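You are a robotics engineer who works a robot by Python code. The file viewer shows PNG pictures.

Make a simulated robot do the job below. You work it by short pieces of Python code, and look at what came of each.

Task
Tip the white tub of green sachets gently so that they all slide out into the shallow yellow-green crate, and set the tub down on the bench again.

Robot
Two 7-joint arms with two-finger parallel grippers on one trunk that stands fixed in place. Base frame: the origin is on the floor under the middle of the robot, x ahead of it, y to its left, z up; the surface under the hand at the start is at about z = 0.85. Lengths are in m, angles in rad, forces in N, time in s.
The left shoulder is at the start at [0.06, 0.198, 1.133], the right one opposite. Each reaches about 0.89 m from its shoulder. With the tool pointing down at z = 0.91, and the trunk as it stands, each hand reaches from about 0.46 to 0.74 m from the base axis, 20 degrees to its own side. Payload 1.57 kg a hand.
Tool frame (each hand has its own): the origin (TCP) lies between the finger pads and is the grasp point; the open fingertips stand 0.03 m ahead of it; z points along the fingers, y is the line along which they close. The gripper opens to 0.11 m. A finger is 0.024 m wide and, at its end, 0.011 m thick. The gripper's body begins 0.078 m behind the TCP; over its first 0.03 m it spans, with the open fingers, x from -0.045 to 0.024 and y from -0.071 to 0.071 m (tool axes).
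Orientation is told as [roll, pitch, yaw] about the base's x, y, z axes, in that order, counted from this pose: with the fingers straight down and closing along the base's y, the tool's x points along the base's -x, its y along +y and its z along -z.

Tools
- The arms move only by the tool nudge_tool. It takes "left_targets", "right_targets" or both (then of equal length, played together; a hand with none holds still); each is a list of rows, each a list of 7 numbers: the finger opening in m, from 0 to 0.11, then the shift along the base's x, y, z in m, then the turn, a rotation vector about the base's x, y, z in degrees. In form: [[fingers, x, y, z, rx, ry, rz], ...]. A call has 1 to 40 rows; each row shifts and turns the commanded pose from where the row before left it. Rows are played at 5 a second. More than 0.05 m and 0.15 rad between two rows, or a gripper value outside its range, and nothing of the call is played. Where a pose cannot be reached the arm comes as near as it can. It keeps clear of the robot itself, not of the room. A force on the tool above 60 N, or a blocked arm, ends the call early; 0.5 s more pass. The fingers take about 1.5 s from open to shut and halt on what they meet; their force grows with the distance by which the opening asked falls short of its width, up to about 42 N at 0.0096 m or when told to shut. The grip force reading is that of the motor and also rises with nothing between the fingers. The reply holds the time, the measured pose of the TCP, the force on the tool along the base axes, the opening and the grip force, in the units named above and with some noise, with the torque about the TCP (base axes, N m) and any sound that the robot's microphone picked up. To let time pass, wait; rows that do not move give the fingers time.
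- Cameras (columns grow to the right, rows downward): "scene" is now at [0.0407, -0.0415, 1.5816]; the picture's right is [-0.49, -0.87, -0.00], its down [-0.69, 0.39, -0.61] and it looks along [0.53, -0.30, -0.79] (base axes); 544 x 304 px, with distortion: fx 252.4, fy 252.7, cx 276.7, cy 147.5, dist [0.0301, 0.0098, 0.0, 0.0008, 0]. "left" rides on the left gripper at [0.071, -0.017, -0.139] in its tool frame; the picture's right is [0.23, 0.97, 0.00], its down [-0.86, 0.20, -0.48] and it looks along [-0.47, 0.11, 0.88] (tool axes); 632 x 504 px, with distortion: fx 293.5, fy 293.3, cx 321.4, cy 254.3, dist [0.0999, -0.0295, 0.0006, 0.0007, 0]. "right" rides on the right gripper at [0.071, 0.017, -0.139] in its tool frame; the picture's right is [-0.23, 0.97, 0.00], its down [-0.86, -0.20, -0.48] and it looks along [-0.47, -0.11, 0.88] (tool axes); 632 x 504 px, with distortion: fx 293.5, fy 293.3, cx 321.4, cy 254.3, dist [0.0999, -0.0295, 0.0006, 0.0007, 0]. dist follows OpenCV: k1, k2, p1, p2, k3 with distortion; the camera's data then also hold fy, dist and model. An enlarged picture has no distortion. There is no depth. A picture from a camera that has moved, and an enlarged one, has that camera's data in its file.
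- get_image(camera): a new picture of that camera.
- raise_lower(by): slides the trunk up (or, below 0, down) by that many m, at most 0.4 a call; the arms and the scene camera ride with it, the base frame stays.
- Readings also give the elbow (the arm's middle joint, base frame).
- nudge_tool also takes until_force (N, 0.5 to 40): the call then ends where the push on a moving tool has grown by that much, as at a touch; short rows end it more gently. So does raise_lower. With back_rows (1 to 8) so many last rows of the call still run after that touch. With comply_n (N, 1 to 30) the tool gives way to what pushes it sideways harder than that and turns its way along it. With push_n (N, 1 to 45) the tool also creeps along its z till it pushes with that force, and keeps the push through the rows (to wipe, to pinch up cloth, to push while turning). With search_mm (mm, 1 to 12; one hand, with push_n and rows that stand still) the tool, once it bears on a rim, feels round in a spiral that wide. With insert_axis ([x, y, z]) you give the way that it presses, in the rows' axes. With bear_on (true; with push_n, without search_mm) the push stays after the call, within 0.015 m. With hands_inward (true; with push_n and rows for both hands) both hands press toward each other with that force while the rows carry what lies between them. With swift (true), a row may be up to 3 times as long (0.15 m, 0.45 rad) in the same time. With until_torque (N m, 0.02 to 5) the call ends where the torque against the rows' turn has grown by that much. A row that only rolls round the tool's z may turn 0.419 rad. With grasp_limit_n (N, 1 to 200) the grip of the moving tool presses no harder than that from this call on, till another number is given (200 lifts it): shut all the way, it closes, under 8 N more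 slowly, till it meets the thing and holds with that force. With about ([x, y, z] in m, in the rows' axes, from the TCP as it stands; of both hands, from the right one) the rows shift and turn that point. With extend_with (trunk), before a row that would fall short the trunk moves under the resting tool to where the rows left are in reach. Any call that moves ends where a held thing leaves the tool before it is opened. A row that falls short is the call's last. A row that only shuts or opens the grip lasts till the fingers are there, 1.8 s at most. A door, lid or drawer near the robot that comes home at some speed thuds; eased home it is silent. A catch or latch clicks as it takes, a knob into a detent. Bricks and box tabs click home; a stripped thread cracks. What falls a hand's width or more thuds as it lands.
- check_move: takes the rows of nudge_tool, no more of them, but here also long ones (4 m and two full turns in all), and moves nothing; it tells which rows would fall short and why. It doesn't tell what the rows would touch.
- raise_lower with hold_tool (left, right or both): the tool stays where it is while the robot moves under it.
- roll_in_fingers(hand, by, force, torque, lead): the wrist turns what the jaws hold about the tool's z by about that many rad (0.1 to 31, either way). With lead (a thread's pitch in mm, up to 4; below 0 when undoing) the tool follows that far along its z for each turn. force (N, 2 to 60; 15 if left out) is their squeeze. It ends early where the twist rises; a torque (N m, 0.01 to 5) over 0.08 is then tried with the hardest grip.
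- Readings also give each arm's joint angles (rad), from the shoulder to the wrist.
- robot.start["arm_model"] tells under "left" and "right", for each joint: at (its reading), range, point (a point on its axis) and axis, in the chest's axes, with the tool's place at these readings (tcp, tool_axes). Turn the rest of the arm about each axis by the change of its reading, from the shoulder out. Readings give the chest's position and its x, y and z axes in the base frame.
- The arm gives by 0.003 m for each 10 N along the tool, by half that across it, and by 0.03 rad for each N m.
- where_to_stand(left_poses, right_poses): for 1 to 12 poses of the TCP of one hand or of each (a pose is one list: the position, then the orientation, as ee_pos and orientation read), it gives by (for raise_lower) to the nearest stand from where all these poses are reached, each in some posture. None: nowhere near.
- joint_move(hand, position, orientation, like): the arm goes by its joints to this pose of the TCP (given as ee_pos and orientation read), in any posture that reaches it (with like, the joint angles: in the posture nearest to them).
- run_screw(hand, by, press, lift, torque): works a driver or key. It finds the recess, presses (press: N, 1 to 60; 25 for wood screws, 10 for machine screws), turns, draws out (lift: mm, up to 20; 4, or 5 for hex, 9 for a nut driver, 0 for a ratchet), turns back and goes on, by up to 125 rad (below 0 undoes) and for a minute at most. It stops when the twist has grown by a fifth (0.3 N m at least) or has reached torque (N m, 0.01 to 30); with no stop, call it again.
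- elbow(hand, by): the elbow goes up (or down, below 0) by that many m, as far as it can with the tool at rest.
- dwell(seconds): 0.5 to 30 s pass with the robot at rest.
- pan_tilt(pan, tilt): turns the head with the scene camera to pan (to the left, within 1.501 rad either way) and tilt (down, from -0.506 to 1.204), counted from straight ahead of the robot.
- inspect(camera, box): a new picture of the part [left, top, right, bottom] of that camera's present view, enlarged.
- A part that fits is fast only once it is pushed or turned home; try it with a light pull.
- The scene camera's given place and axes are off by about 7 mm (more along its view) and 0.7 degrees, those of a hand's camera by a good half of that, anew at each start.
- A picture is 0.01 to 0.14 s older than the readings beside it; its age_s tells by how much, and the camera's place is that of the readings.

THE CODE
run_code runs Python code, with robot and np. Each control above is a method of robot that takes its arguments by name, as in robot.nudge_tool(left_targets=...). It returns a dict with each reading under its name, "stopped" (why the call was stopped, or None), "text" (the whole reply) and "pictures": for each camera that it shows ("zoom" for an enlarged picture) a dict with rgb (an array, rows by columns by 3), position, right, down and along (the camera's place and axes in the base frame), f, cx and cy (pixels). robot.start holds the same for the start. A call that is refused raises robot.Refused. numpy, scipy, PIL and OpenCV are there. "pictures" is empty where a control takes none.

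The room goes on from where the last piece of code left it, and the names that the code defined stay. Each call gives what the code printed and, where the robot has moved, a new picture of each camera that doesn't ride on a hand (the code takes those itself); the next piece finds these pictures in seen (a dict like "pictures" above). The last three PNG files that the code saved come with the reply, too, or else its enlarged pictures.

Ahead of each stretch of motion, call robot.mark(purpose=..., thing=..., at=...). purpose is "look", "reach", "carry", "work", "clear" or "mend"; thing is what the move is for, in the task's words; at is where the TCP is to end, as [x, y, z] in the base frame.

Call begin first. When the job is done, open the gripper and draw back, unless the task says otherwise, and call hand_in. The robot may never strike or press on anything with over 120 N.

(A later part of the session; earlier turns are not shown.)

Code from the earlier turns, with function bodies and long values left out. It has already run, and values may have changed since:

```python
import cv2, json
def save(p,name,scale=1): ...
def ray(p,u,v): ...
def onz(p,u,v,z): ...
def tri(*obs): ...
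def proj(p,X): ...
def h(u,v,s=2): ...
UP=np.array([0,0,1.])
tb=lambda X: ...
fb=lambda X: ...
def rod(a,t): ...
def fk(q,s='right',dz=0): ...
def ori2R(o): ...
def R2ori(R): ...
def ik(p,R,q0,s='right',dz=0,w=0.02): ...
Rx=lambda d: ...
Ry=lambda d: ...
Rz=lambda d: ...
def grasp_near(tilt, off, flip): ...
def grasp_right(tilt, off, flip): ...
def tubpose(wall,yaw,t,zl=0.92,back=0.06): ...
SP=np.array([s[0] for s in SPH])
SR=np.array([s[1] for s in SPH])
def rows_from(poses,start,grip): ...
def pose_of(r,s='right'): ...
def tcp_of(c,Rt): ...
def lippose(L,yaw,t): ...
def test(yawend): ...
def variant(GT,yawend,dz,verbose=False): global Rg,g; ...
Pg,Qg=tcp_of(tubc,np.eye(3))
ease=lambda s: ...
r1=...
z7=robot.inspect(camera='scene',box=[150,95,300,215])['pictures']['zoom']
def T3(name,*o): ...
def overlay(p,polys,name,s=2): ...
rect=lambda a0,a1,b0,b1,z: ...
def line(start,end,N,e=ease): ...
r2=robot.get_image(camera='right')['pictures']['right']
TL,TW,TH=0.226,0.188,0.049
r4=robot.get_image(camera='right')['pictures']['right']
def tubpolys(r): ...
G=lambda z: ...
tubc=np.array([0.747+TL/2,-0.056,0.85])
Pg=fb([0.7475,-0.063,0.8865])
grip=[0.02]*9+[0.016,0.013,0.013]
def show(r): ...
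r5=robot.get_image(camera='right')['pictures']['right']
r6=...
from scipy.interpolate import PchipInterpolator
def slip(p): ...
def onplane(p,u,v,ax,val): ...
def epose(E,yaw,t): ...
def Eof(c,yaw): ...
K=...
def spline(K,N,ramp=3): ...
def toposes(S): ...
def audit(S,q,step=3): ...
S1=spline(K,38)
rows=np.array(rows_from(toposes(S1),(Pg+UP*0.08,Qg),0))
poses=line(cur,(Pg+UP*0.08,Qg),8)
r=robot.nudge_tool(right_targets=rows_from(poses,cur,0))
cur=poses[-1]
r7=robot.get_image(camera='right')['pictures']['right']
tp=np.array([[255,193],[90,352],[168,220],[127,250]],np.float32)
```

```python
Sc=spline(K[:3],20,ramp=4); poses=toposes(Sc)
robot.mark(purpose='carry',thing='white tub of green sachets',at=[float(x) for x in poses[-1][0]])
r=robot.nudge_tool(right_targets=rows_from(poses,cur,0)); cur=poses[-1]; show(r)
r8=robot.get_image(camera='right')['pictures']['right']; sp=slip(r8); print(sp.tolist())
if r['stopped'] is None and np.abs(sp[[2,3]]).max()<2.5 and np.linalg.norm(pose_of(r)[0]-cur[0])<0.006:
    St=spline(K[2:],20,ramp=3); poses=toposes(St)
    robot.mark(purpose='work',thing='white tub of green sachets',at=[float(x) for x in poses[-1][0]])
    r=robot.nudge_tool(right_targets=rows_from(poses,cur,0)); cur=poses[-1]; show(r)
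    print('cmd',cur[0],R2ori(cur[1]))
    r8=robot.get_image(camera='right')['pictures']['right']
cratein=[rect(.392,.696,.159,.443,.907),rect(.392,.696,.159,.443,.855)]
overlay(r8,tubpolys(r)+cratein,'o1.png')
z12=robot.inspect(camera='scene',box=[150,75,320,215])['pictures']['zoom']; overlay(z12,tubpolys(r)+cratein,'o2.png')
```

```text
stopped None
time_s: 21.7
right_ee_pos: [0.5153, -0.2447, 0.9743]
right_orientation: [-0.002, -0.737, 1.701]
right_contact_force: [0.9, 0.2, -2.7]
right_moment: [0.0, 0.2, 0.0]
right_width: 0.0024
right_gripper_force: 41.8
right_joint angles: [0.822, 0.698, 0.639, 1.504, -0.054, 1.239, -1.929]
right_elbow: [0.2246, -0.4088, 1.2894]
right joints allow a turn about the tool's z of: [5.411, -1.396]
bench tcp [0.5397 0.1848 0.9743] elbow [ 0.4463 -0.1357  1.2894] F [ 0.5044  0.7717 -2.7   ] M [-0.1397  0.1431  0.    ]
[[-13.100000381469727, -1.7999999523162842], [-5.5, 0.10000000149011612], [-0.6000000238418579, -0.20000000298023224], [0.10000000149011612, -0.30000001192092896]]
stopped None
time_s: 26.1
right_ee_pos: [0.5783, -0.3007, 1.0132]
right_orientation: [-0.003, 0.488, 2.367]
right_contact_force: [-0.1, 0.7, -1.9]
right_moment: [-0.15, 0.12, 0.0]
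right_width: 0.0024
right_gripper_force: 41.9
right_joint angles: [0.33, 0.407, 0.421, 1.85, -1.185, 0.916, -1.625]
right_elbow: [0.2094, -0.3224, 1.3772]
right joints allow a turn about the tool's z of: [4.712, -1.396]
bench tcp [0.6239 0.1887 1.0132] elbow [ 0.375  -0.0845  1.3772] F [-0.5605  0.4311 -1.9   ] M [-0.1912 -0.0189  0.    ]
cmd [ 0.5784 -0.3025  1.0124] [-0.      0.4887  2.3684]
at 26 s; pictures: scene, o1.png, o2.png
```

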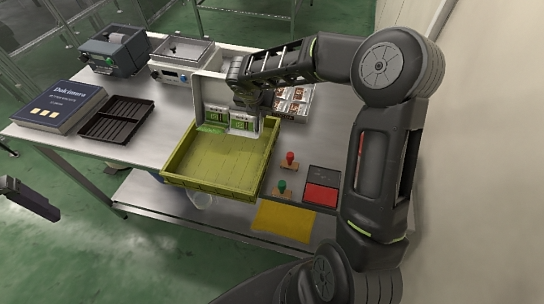

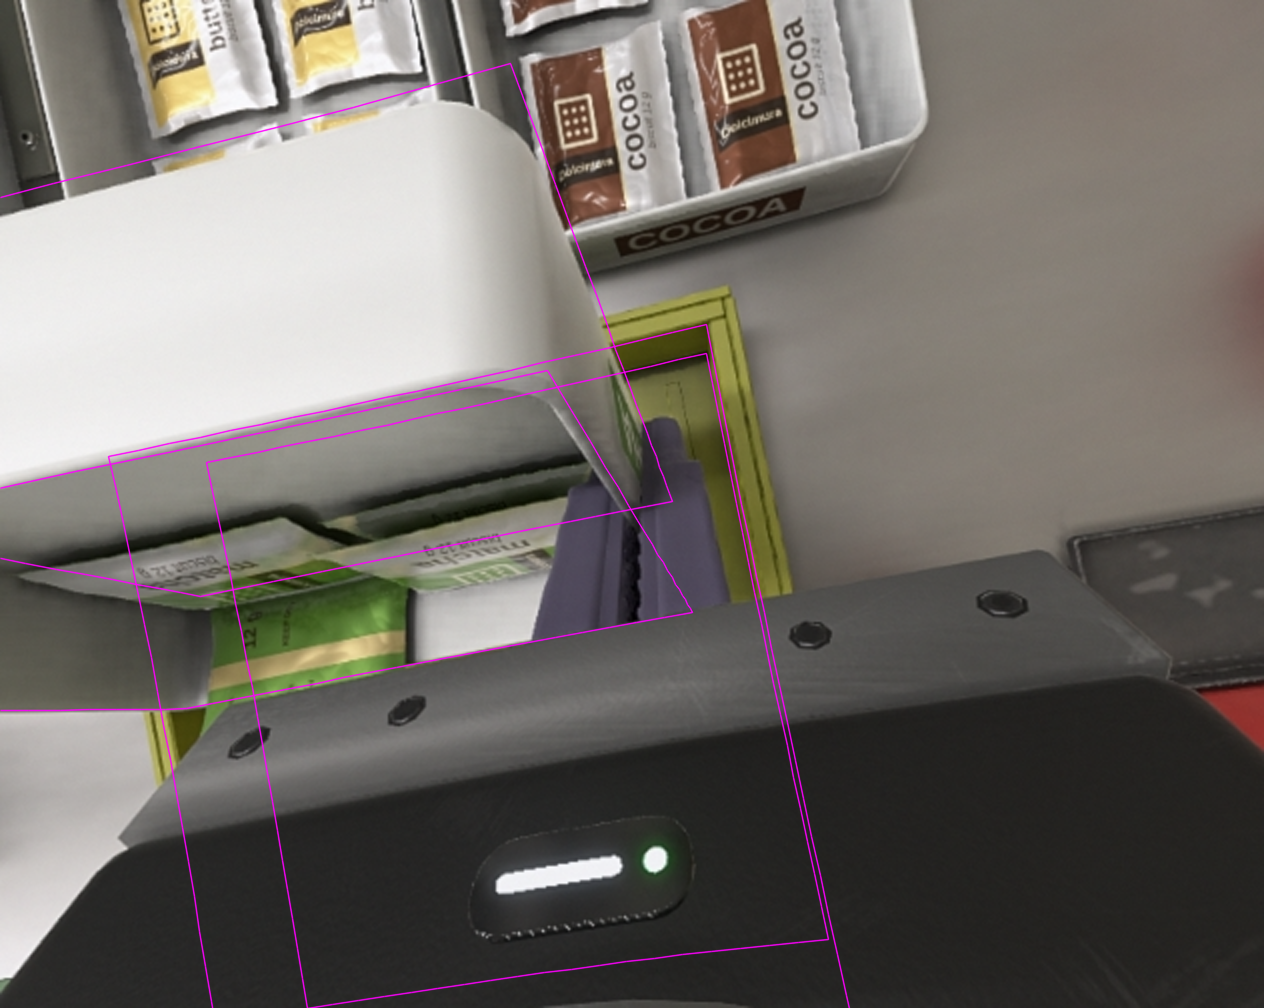

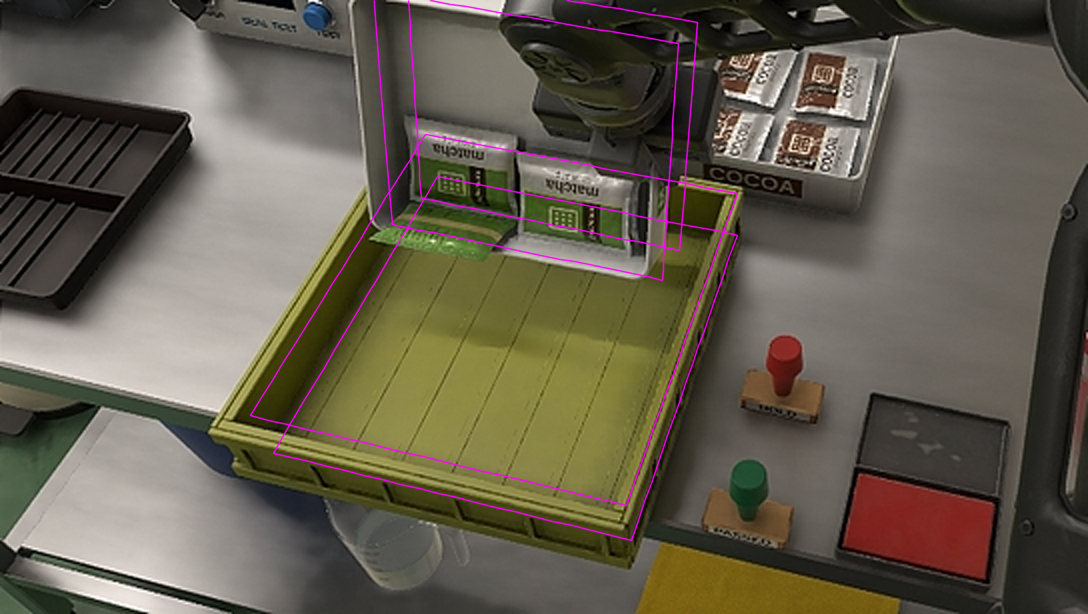

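```python
K2=np.array([[0,0.625,0.30,0.905,90,70],
 [7,0.643,0.30,0.879,90,82],
 [13,0.65,0.30,0.877,90,95],
 [20,0.656,0.30,0.892,90,108],
 [28,0.667,0.30,0.915,90,122]])
S2=spline(K2,28,ramp=3); audit(S2,np.array(r['right_joint angles']),4)
poses=toposes(S2); rows=rows_from(poses,cur,0)
c=robot.check_move(right_targets=rows); print(c['text'])
if 'every row' in c['text']:
    robot.mark(purpose='work',thing='white tub of green sachets',at=[float(x) for x in poses[-1][0]])
    r=robot.nudge_tool(right_targets=rows); cur=poses[-1]; show(r)
    print('cmd',cur[0],R2ori(cur[1]))
    r9=robot.get_image(camera='right')['pictures']['right']; save(r9,'r9.png',2)
    z13=robot.inspect(camera='scene',box=[150,75,320,215])['pictures']['zoom']; save(z13,'z13.png',2)
```

```text
0 [ 0.626  0.3    0.904 90.    70.329] [0.625 0.187 1.011] [ 0.33  0.42  0.41  1.84 -1.2   0.92 -1.61] err 0.000 low 1.053
4 [ 0.637  0.3    0.886 90.    76.477] [0.625 0.187 0.992] [ 0.28  0.44  0.36  1.94 -1.42  0.88 -1.39] err 0.000 low 1.026
8 [ 0.645  0.3    0.878 90.    84.967] [0.618 0.187 0.982] [ 0.22  0.46  0.32  2.05 -1.69  0.93 -1.09] err 0.000 low 1.003
12 [ 0.65   0.3    0.877 90.    94.776] [0.605 0.187 0.975] [ 0.16  0.53  0.29  2.15 -1.94  1.09 -0.81] err 0.000 low 0.981
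16 [  0.654   0.3     0.885  90.    103.195] [0.595 0.187 0.975] [ 0.07  0.59  0.22  2.21 -2.07  1.24 -0.64] err 0.000 low 0.968
20 [  0.658   0.3     0.897  90.    111.186] [0.587 0.187 0.978] [-0.26  0.66 -0.1   2.24 -2.09  1.28 -0.43] err 0.000 low 0.958
24 [  0.664   0.3     0.909  90.    118.967] [0.583 0.187 0.98 ] [-0.58  0.82 -0.43  2.24 -2.04  1.26 -0.23] err 0.000 low 0.949
27 [  0.667   0.3     0.915  90.    122.   ] [0.583 0.187 0.981] [-0.7   0.91 -0.54  2.23 -2.01  1.23 -0.15] err 0.000 low 0.946
every row is in reach
stopped None
time_s: 32.5
right_ee_pos: [0.5487, -0.2717, 0.9825]
right_orientation: [0.019, 1.394, 2.39]
right_contact_force: [0.0, 0.5, -1.2]
right_moment: [-0.06, 0.12, -0.01]
right_width: 0.0024
right_gripper_force: 41.6
right_joint angles: [-0.459, 0.812, -0.298, 2.238, -2.093, 1.4, -0.241]
right_elbow: [0.2865, -0.1685, 1.3455]
right joints allow a turn about the tool's z of: [3.142, -2.967]
bench tcp [0.5825 0.1888 0.9825] elbow [0.3227 0.0795 1.3455] F [-0.3492  0.3578 -1.2   ] M [-0.1268  0.044  -0.01  ]
cmd [ 0.5479 -0.2727  0.9813] [-0.      1.3963  2.3684]
at 33 s; pictures: scene, r9.png, z13.png
```

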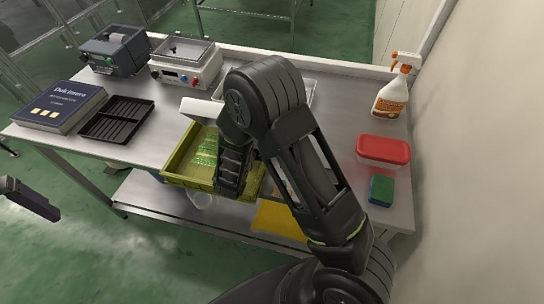

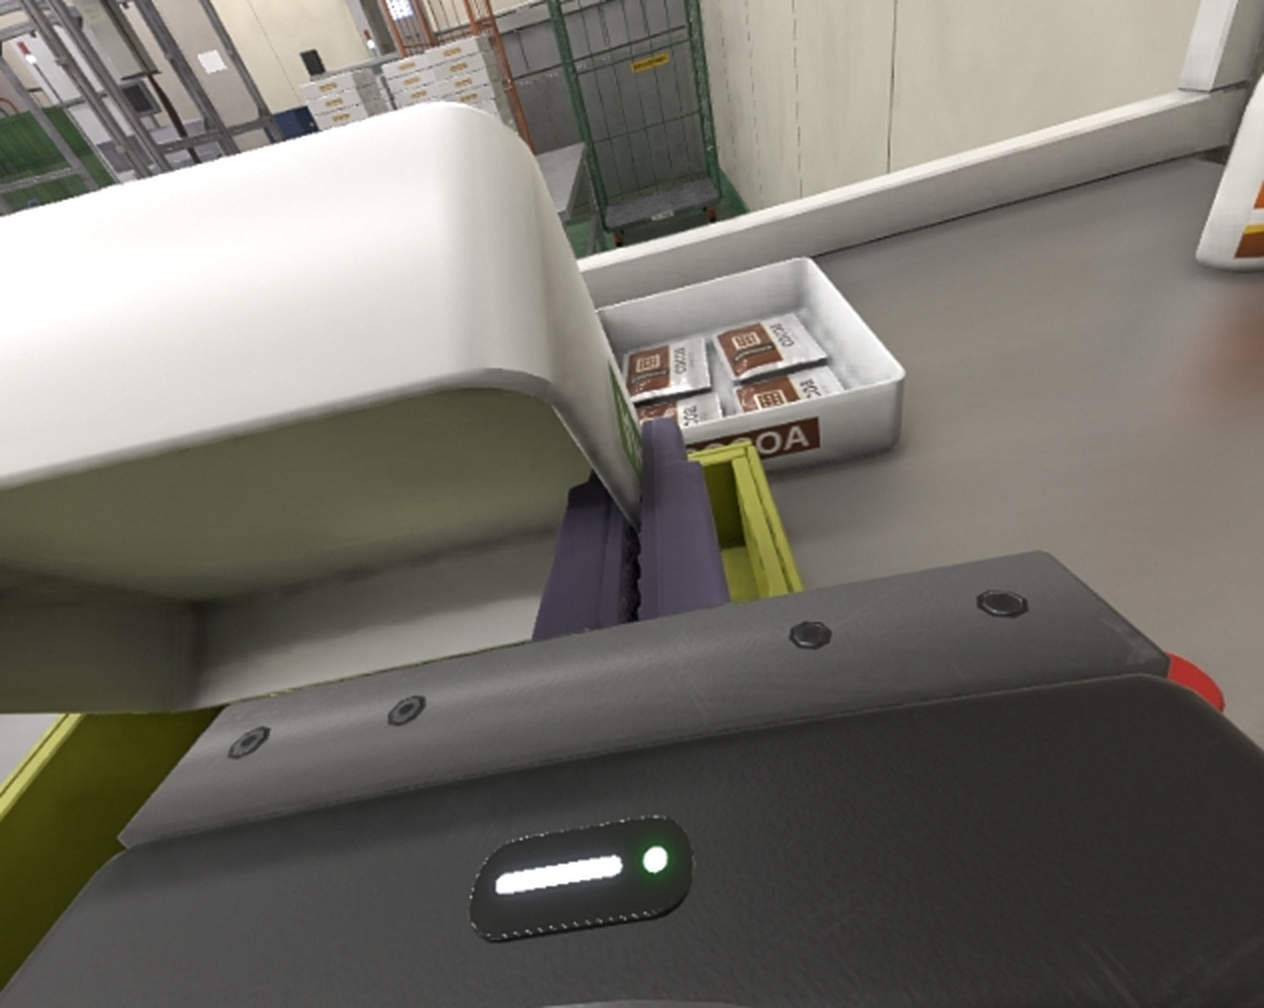

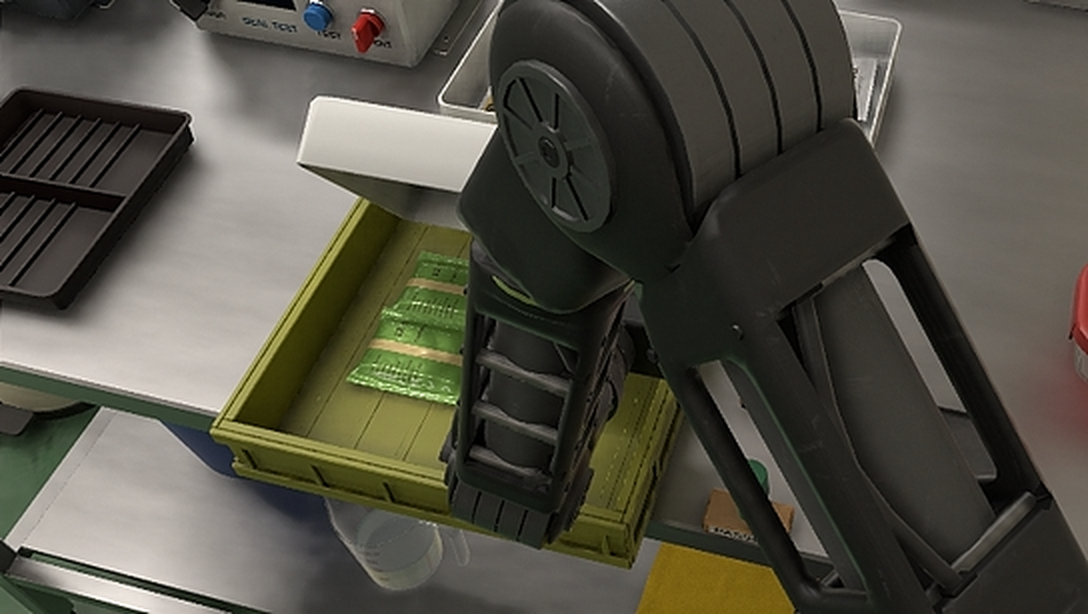

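```python
home=np.array([0.862,-0.060,0.85])
K3=np.array([[0,0.667,0.30,0.915,90,122],
 [6,0.645,0.30,0.935,90,96],
 [12,0.60,0.30,0.936,85,60],
 [18,0.58,0.295,0.938,66,26],
 [24,0.65,0.24,0.94,38,3],
 [29,0.76,0.135,0.94,16,0],
 [35,*Eof(home+UP*0.075,0),0,0]])
S3=spline(K3,38,ramp=4); audit(S3,np.array(r['right_joint angles']),4)
poses=toposes(S3); rows=rows_from(poses,cur,0)
ra=np.array(rows); print(np.linalg.norm(ra[:,1:4],axis=1).max(),np.linalg.norm(ra[:,4:],axis=1).max())
c=robot.check_move(right_targets=rows); print(c['text'])
Ph,_=tcp_of(home,np.eye(3))
if 'every row' in c['text'] and np.linalg.norm(ra[:,4:],axis=1).max()<8.4:
    robot.mark(purpose='carry',thing='white tub',at=[float(x) for x in Ph])
    r=robot.nudge_tool(right_targets=rows); cur=poses[-1]; show(r)
    print('cmd',cur[0],R2ori(cur[1]))
    r10=robot.get_image(camera='right')['pictures']['right']; overlay(r10,tubpolys(r),'o1.png')
    z14=robot.inspect(camera='scene',box=[150,50,430,215])['pictures']['zoom']; save(z14,'z14.png',2)
```

```text
0 [  0.667   0.3     0.916  90.    121.459] [0.583 0.187 0.983] [-0.59  0.85 -0.43  2.23 -2.05  1.3  -0.2 ] err 0.000 low 0.948
4 [  0.658   0.3     0.929  90.    109.392] [0.59  0.187 1.012] [-0.64  0.59 -0.48  2.25 -1.95  1.04 -0.47] err 0.000 low 0.996
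8 [ 0.637  0.3    0.935 89.704 89.13 ] [0.601 0.188 1.037] [-0.55  0.36 -0.44  2.1  -1.48  0.78 -1.12] err 0.000 low 1.052
12 [ 0.603  0.3    0.936 85.833 63.814] [0.607 0.187 1.043] [-0.27  0.37 -0.27  1.76 -0.71  0.89 -1.89] err 0.000 low 1.093
16 [ 0.585  0.298  0.937 75.726 39.409] [0.61  0.176 1.029] [-0.01  0.52 -0.17  1.41 -0.24  1.21 -2.17] err 0.000 low 1.101
20 [ 0.587  0.288  0.939 59.501 18.606] [0.602 0.149 1.005] [ 0.22  0.59 -0.14  1.33  0.09  1.35 -2.18] err 0.000 low 1.062
24 [ 0.644  0.245  0.94  39.652  3.468] [0.621 0.097 0.983] [ 0.58  0.59  0.01  1.37  0.3   1.33 -2.16] err 0.000 low 1.021
28 [ 0.733  0.162  0.94  20.796  0.237] [0.663 0.028 0.977] [ 0.82  0.55  0.06  1.39  0.42  1.26 -2.11] err 0.000 low 1.007
32 [0.812 0.084 0.936 7.257 0.   ] [ 0.713 -0.03   0.972] [ 0.95  0.6   0.09  1.28  0.47  1.24 -2.03] err 0.000 low 1.002
36 [0.86  0.036 0.926 0.269 0.   ] [ 0.748 -0.065  0.962] [ 1.03  0.68  0.11  1.13  0.47  1.24 -1.97] err 0.000 low 0.992
37 [0.862 0.034 0.925 0.    0.   ] [ 0.75  -0.067  0.961] [ 1.04  0.68  0.13  1.13  0.46  1.24 -1.96] err 0.000 low 0.991
0.02412159465967915 6.994616791170801
every row is in reach
stopped None
time_s: 41.2
right_ee_pos: [0.4909, -0.5705, 0.961]
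right_orientation: [-0.002, -0.734, 0.798]
right_contact_force: [1.0, 0.0, -0.9]
right_moment: [0.09, 0.1, 0.01]
right_width: 0.0024
right_gripper_force: 41.7
right_joint angles: [0.878, 0.668, -0.148, 1.143, 0.644, 1.285, -2.049]
right_elbow: [0.1938, -0.4314, 1.2806]
right joints allow a turn about the tool's z of: [5.061, -1.047]
bench tcp [ 0.7498 -0.0655  0.961 ] elbow [ 0.44   -0.1734  1.2806] F [ 0.7157  0.6984 -0.9   ] M [-0.0054  0.1344  0.01  ]
cmd [ 0.4896 -0.5714  0.9615] [ 0.     -0.733   0.7976]
at 41 s; pictures: scene, o1.png, z14.png
```

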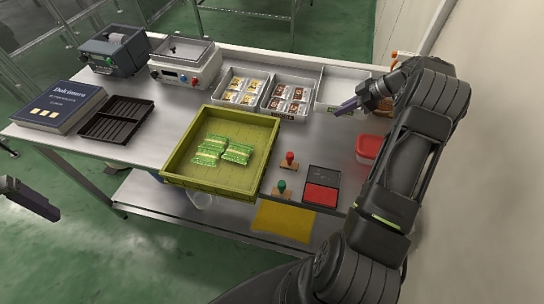

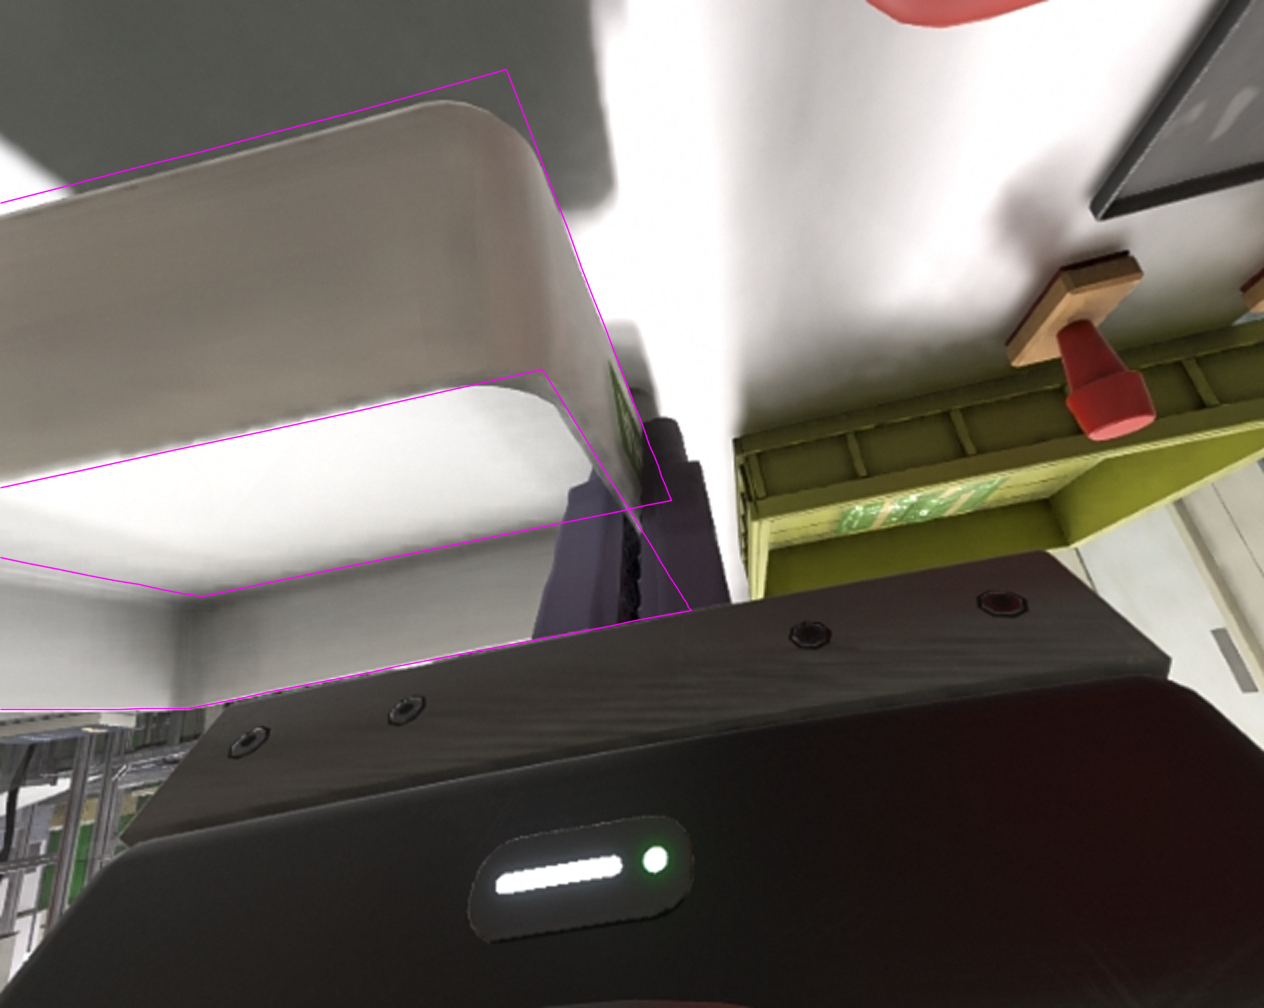

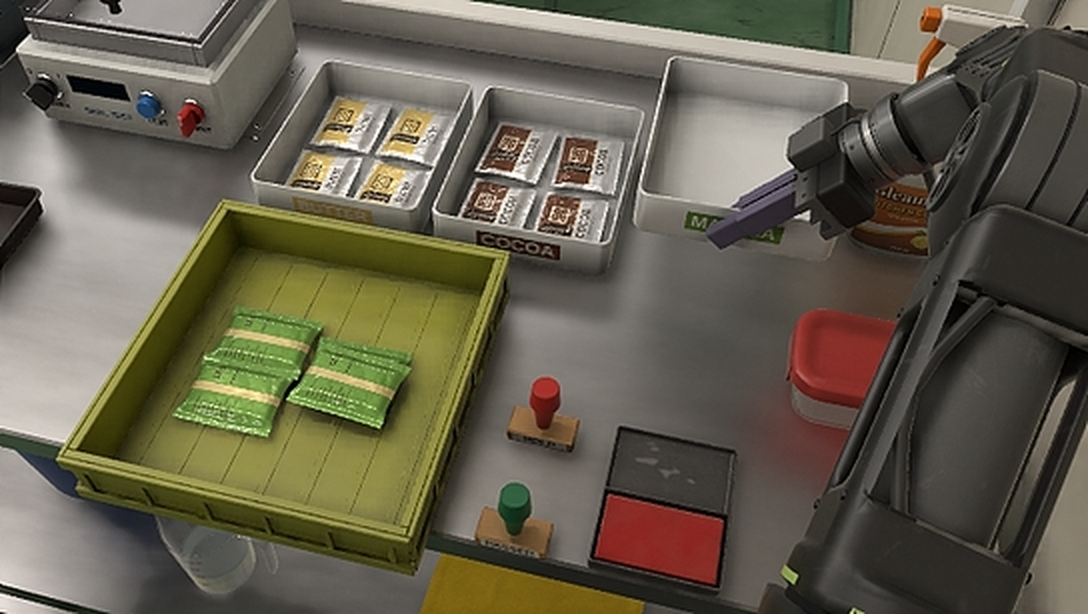

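```python
poses=line(cur,(Ph-UP*0.0003,Qg),11,e=lambda s: 1-(1-ease(s))**1.3)
robot.mark(purpose='carry',thing='white tub',at=[float(x) for x in Ph])
r=robot.nudge_tool(right_targets=rows_from(poses,cur,0)+[[0,0,0,0,0,0,0]]*2); cur=poses[-1]; show(r)
z15=robot.inspect(camera='scene',box=[185,128,260,175])['pictures']['zoom']; save(z15,'z15.png',2)
z16=robot.inspect(camera='scene',box=[300,60,450,170])['pictures']['zoom']; save(z16,'z16.png',2)
```

```text
stopped None
time_s: 43.9
right_ee_pos: [0.4911, -0.57, 0.8863]
right_orientation: [-0.002, -0.734, 0.798]
right_contact_force: [-0.4, -1.0, -1.3]
right_mean force: [-0.05, -0.01, -0.97]
right_moment: [0.08, 0.09, 0.02]
right_width: 0.0024
right_gripper_force: 42.2
right_joint angles: [0.895, 0.813, -0.168, 1.114, 0.698, 1.211, -2.145]
right_elbow: [0.2093, -0.4496, 1.2378]
right joints allow a turn about the tool's z of: [5.236, -1.396]
bench tcp [ 0.7496 -0.065   0.8863] elbow [ 0.4638 -0.1756  1.2378] F [ 0.4121 -0.9951 -1.3   ] M [-0.0056  0.1203  0.02  ]
at 44 s; pictures: scene, z15.png, z16.png
```

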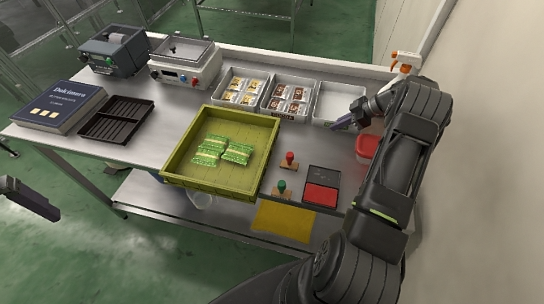

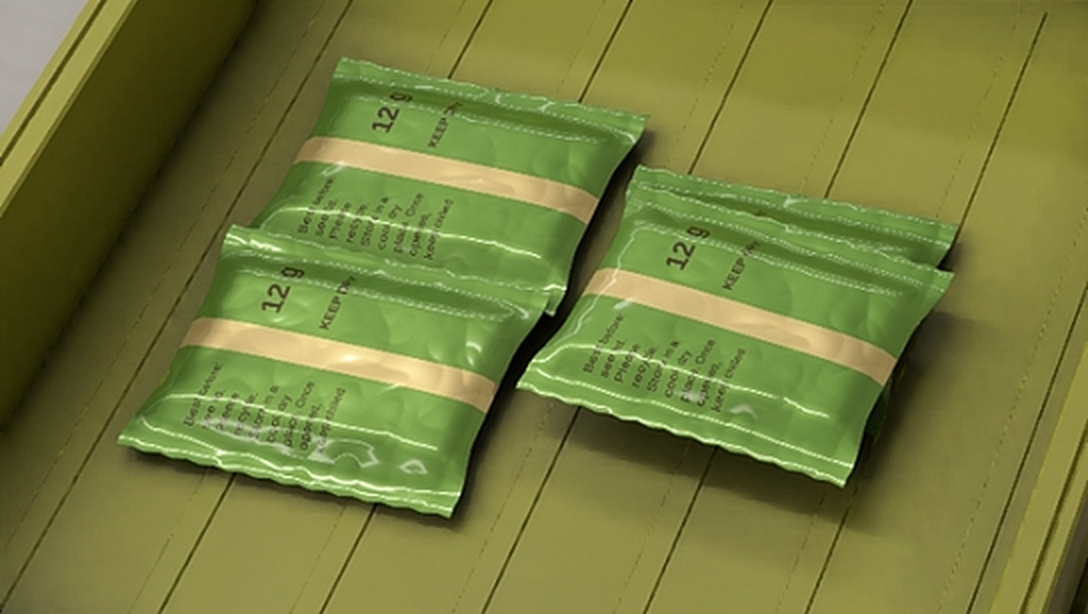

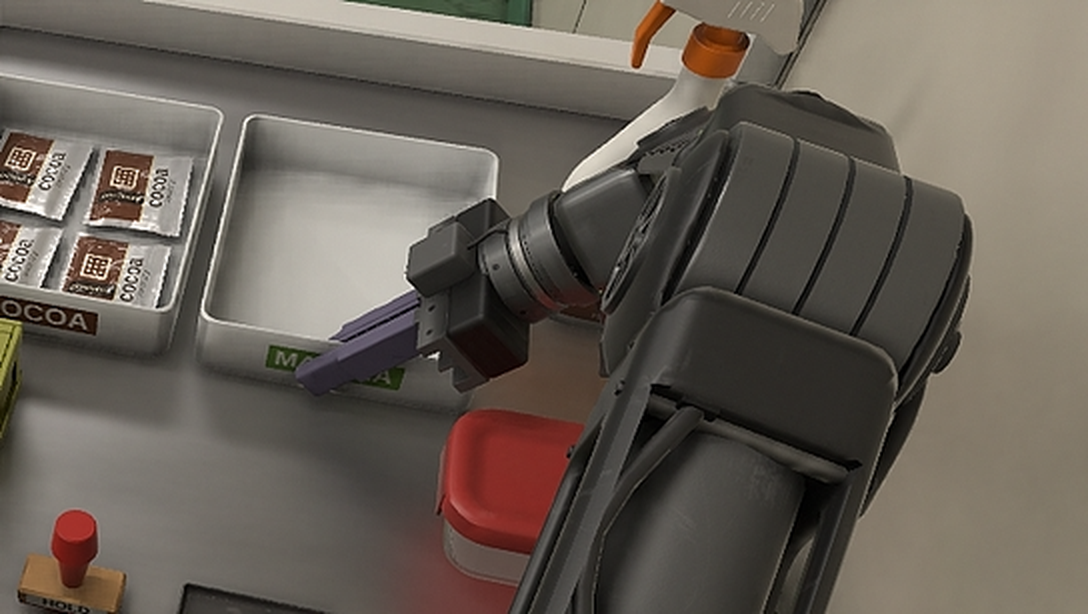

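```python
r=robot.nudge_tool(right_targets=[[0,0,0,-0.0006,0,0,0]]*3,until_force=2.5); show(r)
cur=pose_of(r)
if r['right_contact_force'][2]>-0.3:
    back=(fb([0.70,-0.085,1.04]),cur[1])
    A=tb(cur[0]); C=np.array([0.75,-0.075,0.99]); M=tb(back[0])
    poses=[(fb((1-s)**2*A+2*s*(1-s)*C+s*s*M),cur[1]) for s in [ease(i/10) for i in range(1,11)]]
    robot.mark(purpose='clear',thing='white tub',at=[float(x) for x in back[0]])
    r=robot.nudge_tool(right_targets=[[0.04,0,0,0,0,0,0]]+rows_from(poses,cur,np.linspace(0.044,0.08,10))); cur=poses[-1]; show(r)
    s2=robot.get_image(camera='scene')['pictures']['scene']; save(s2,'s2.png',2)
    z17=robot.inspect(camera='scene',box=[150,50,430,215])['pictures']['zoom']; save(z17,'z17.png',2)
    r11=robot.get_image(camera='right')['pictures']['right']; save(r11,'r11.png',1.5)
```

```text
stopped stopped in row 3 (right hand): the force on the tool changed by as much as was asked; the commanded pose now lies on the row's line, as far along as the tool got
time_s: 45.2
right_ee_pos: [0.4897, -0.5702, 0.8863]
right_orientation: [-0.003, -0.731, 0.799]
right_contact_force: [-0.5, -0.4, 1.7]
right_moment: [0.06, 0.07, 0.01]
right_width: 0.0024
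right_gripper_force: 42.4
right_joint angles: [0.895, 0.812, -0.168, 1.117, 0.698, 1.21, -2.149]
right_elbow: [0.2102, -0.4504, 1.2432]
right joints allow a turn about the tool's z of: [5.236, -1.396]
stopped in row 3 (right hand): the force on the tool changed by as much as was asked; the commanded pose now lies on the row's line, as far along as the tool got
bench tcp [ 0.7487 -0.0661  0.8863] elbow [ 0.465  -0.1755  1.2432] F [-0.0785 -0.6355  1.7   ] M [-0.0059  0.092   0.01  ]
stopped None
time_s: 48.5
right_ee_pos: [0.4432, -0.5506, 1.0405]
right_orientation: [-0.002, -0.731, 0.796]
right_contact_force: [-1.1, 1.2, 0.1]
right_moment: [0.0, -0.01, -0.03]
right_width: 0.0802
right_gripper_force: 0.0
right_joint angles: [0.855, 0.405, -0.187, 1.358, 0.616, 1.34, -2.042]
right_elbow: [0.1553, -0.4042, 1.3485]
right joints allow a turn about the tool's z of: [5.061, -1.047]
bench tcp [ 0.7017 -0.0845  1.0405] elbow [ 0.3934 -0.1808  1.3485] F [-1.6254  0.0906  0.1   ] M [ 0.007  -0.0072 -0.03  ]
at 49 s; pictures: scene, s2.png, z17.png, r11.png
```

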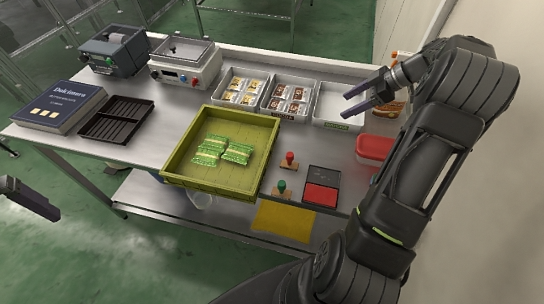

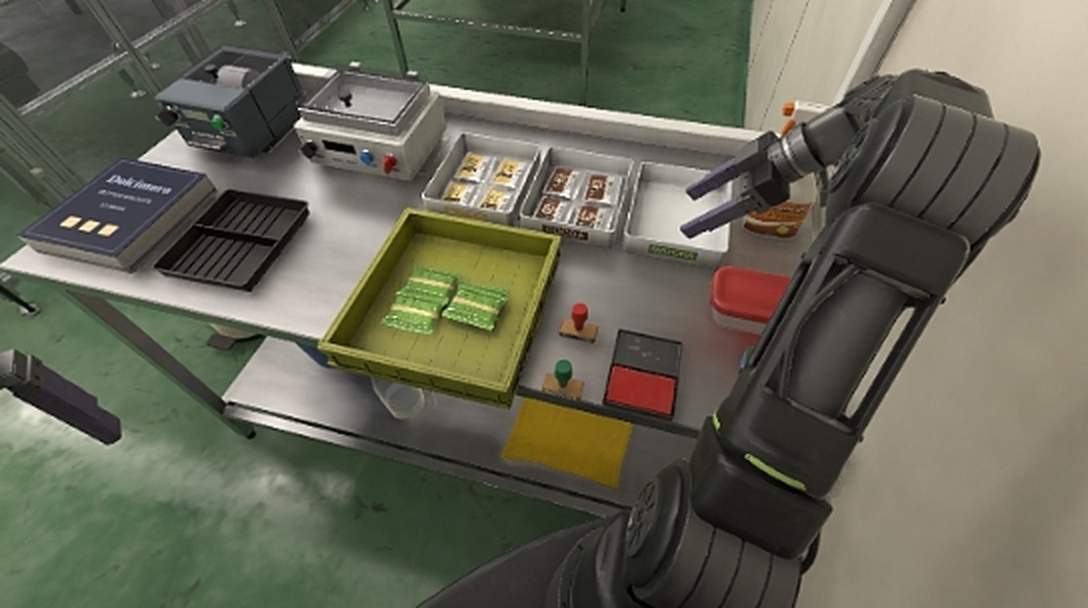

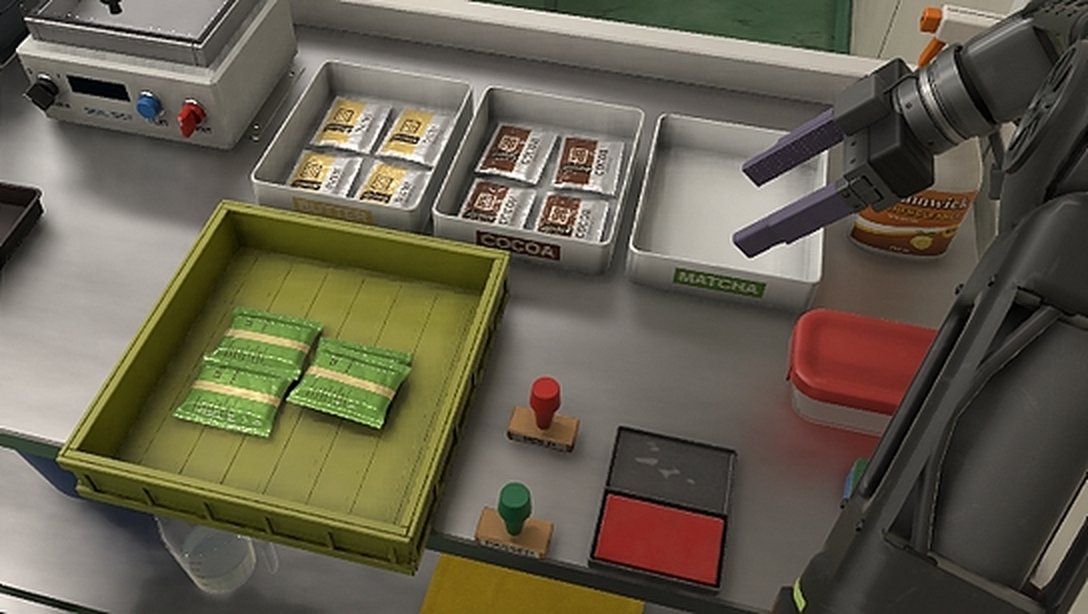

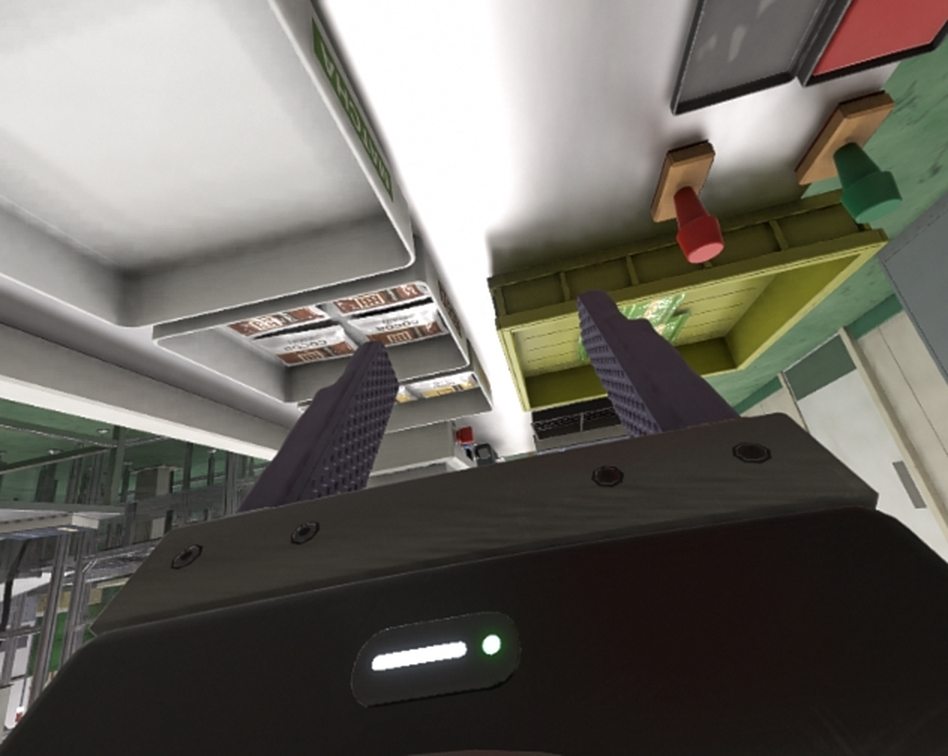

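Request:
hand_in()

```text
Handed in.
```

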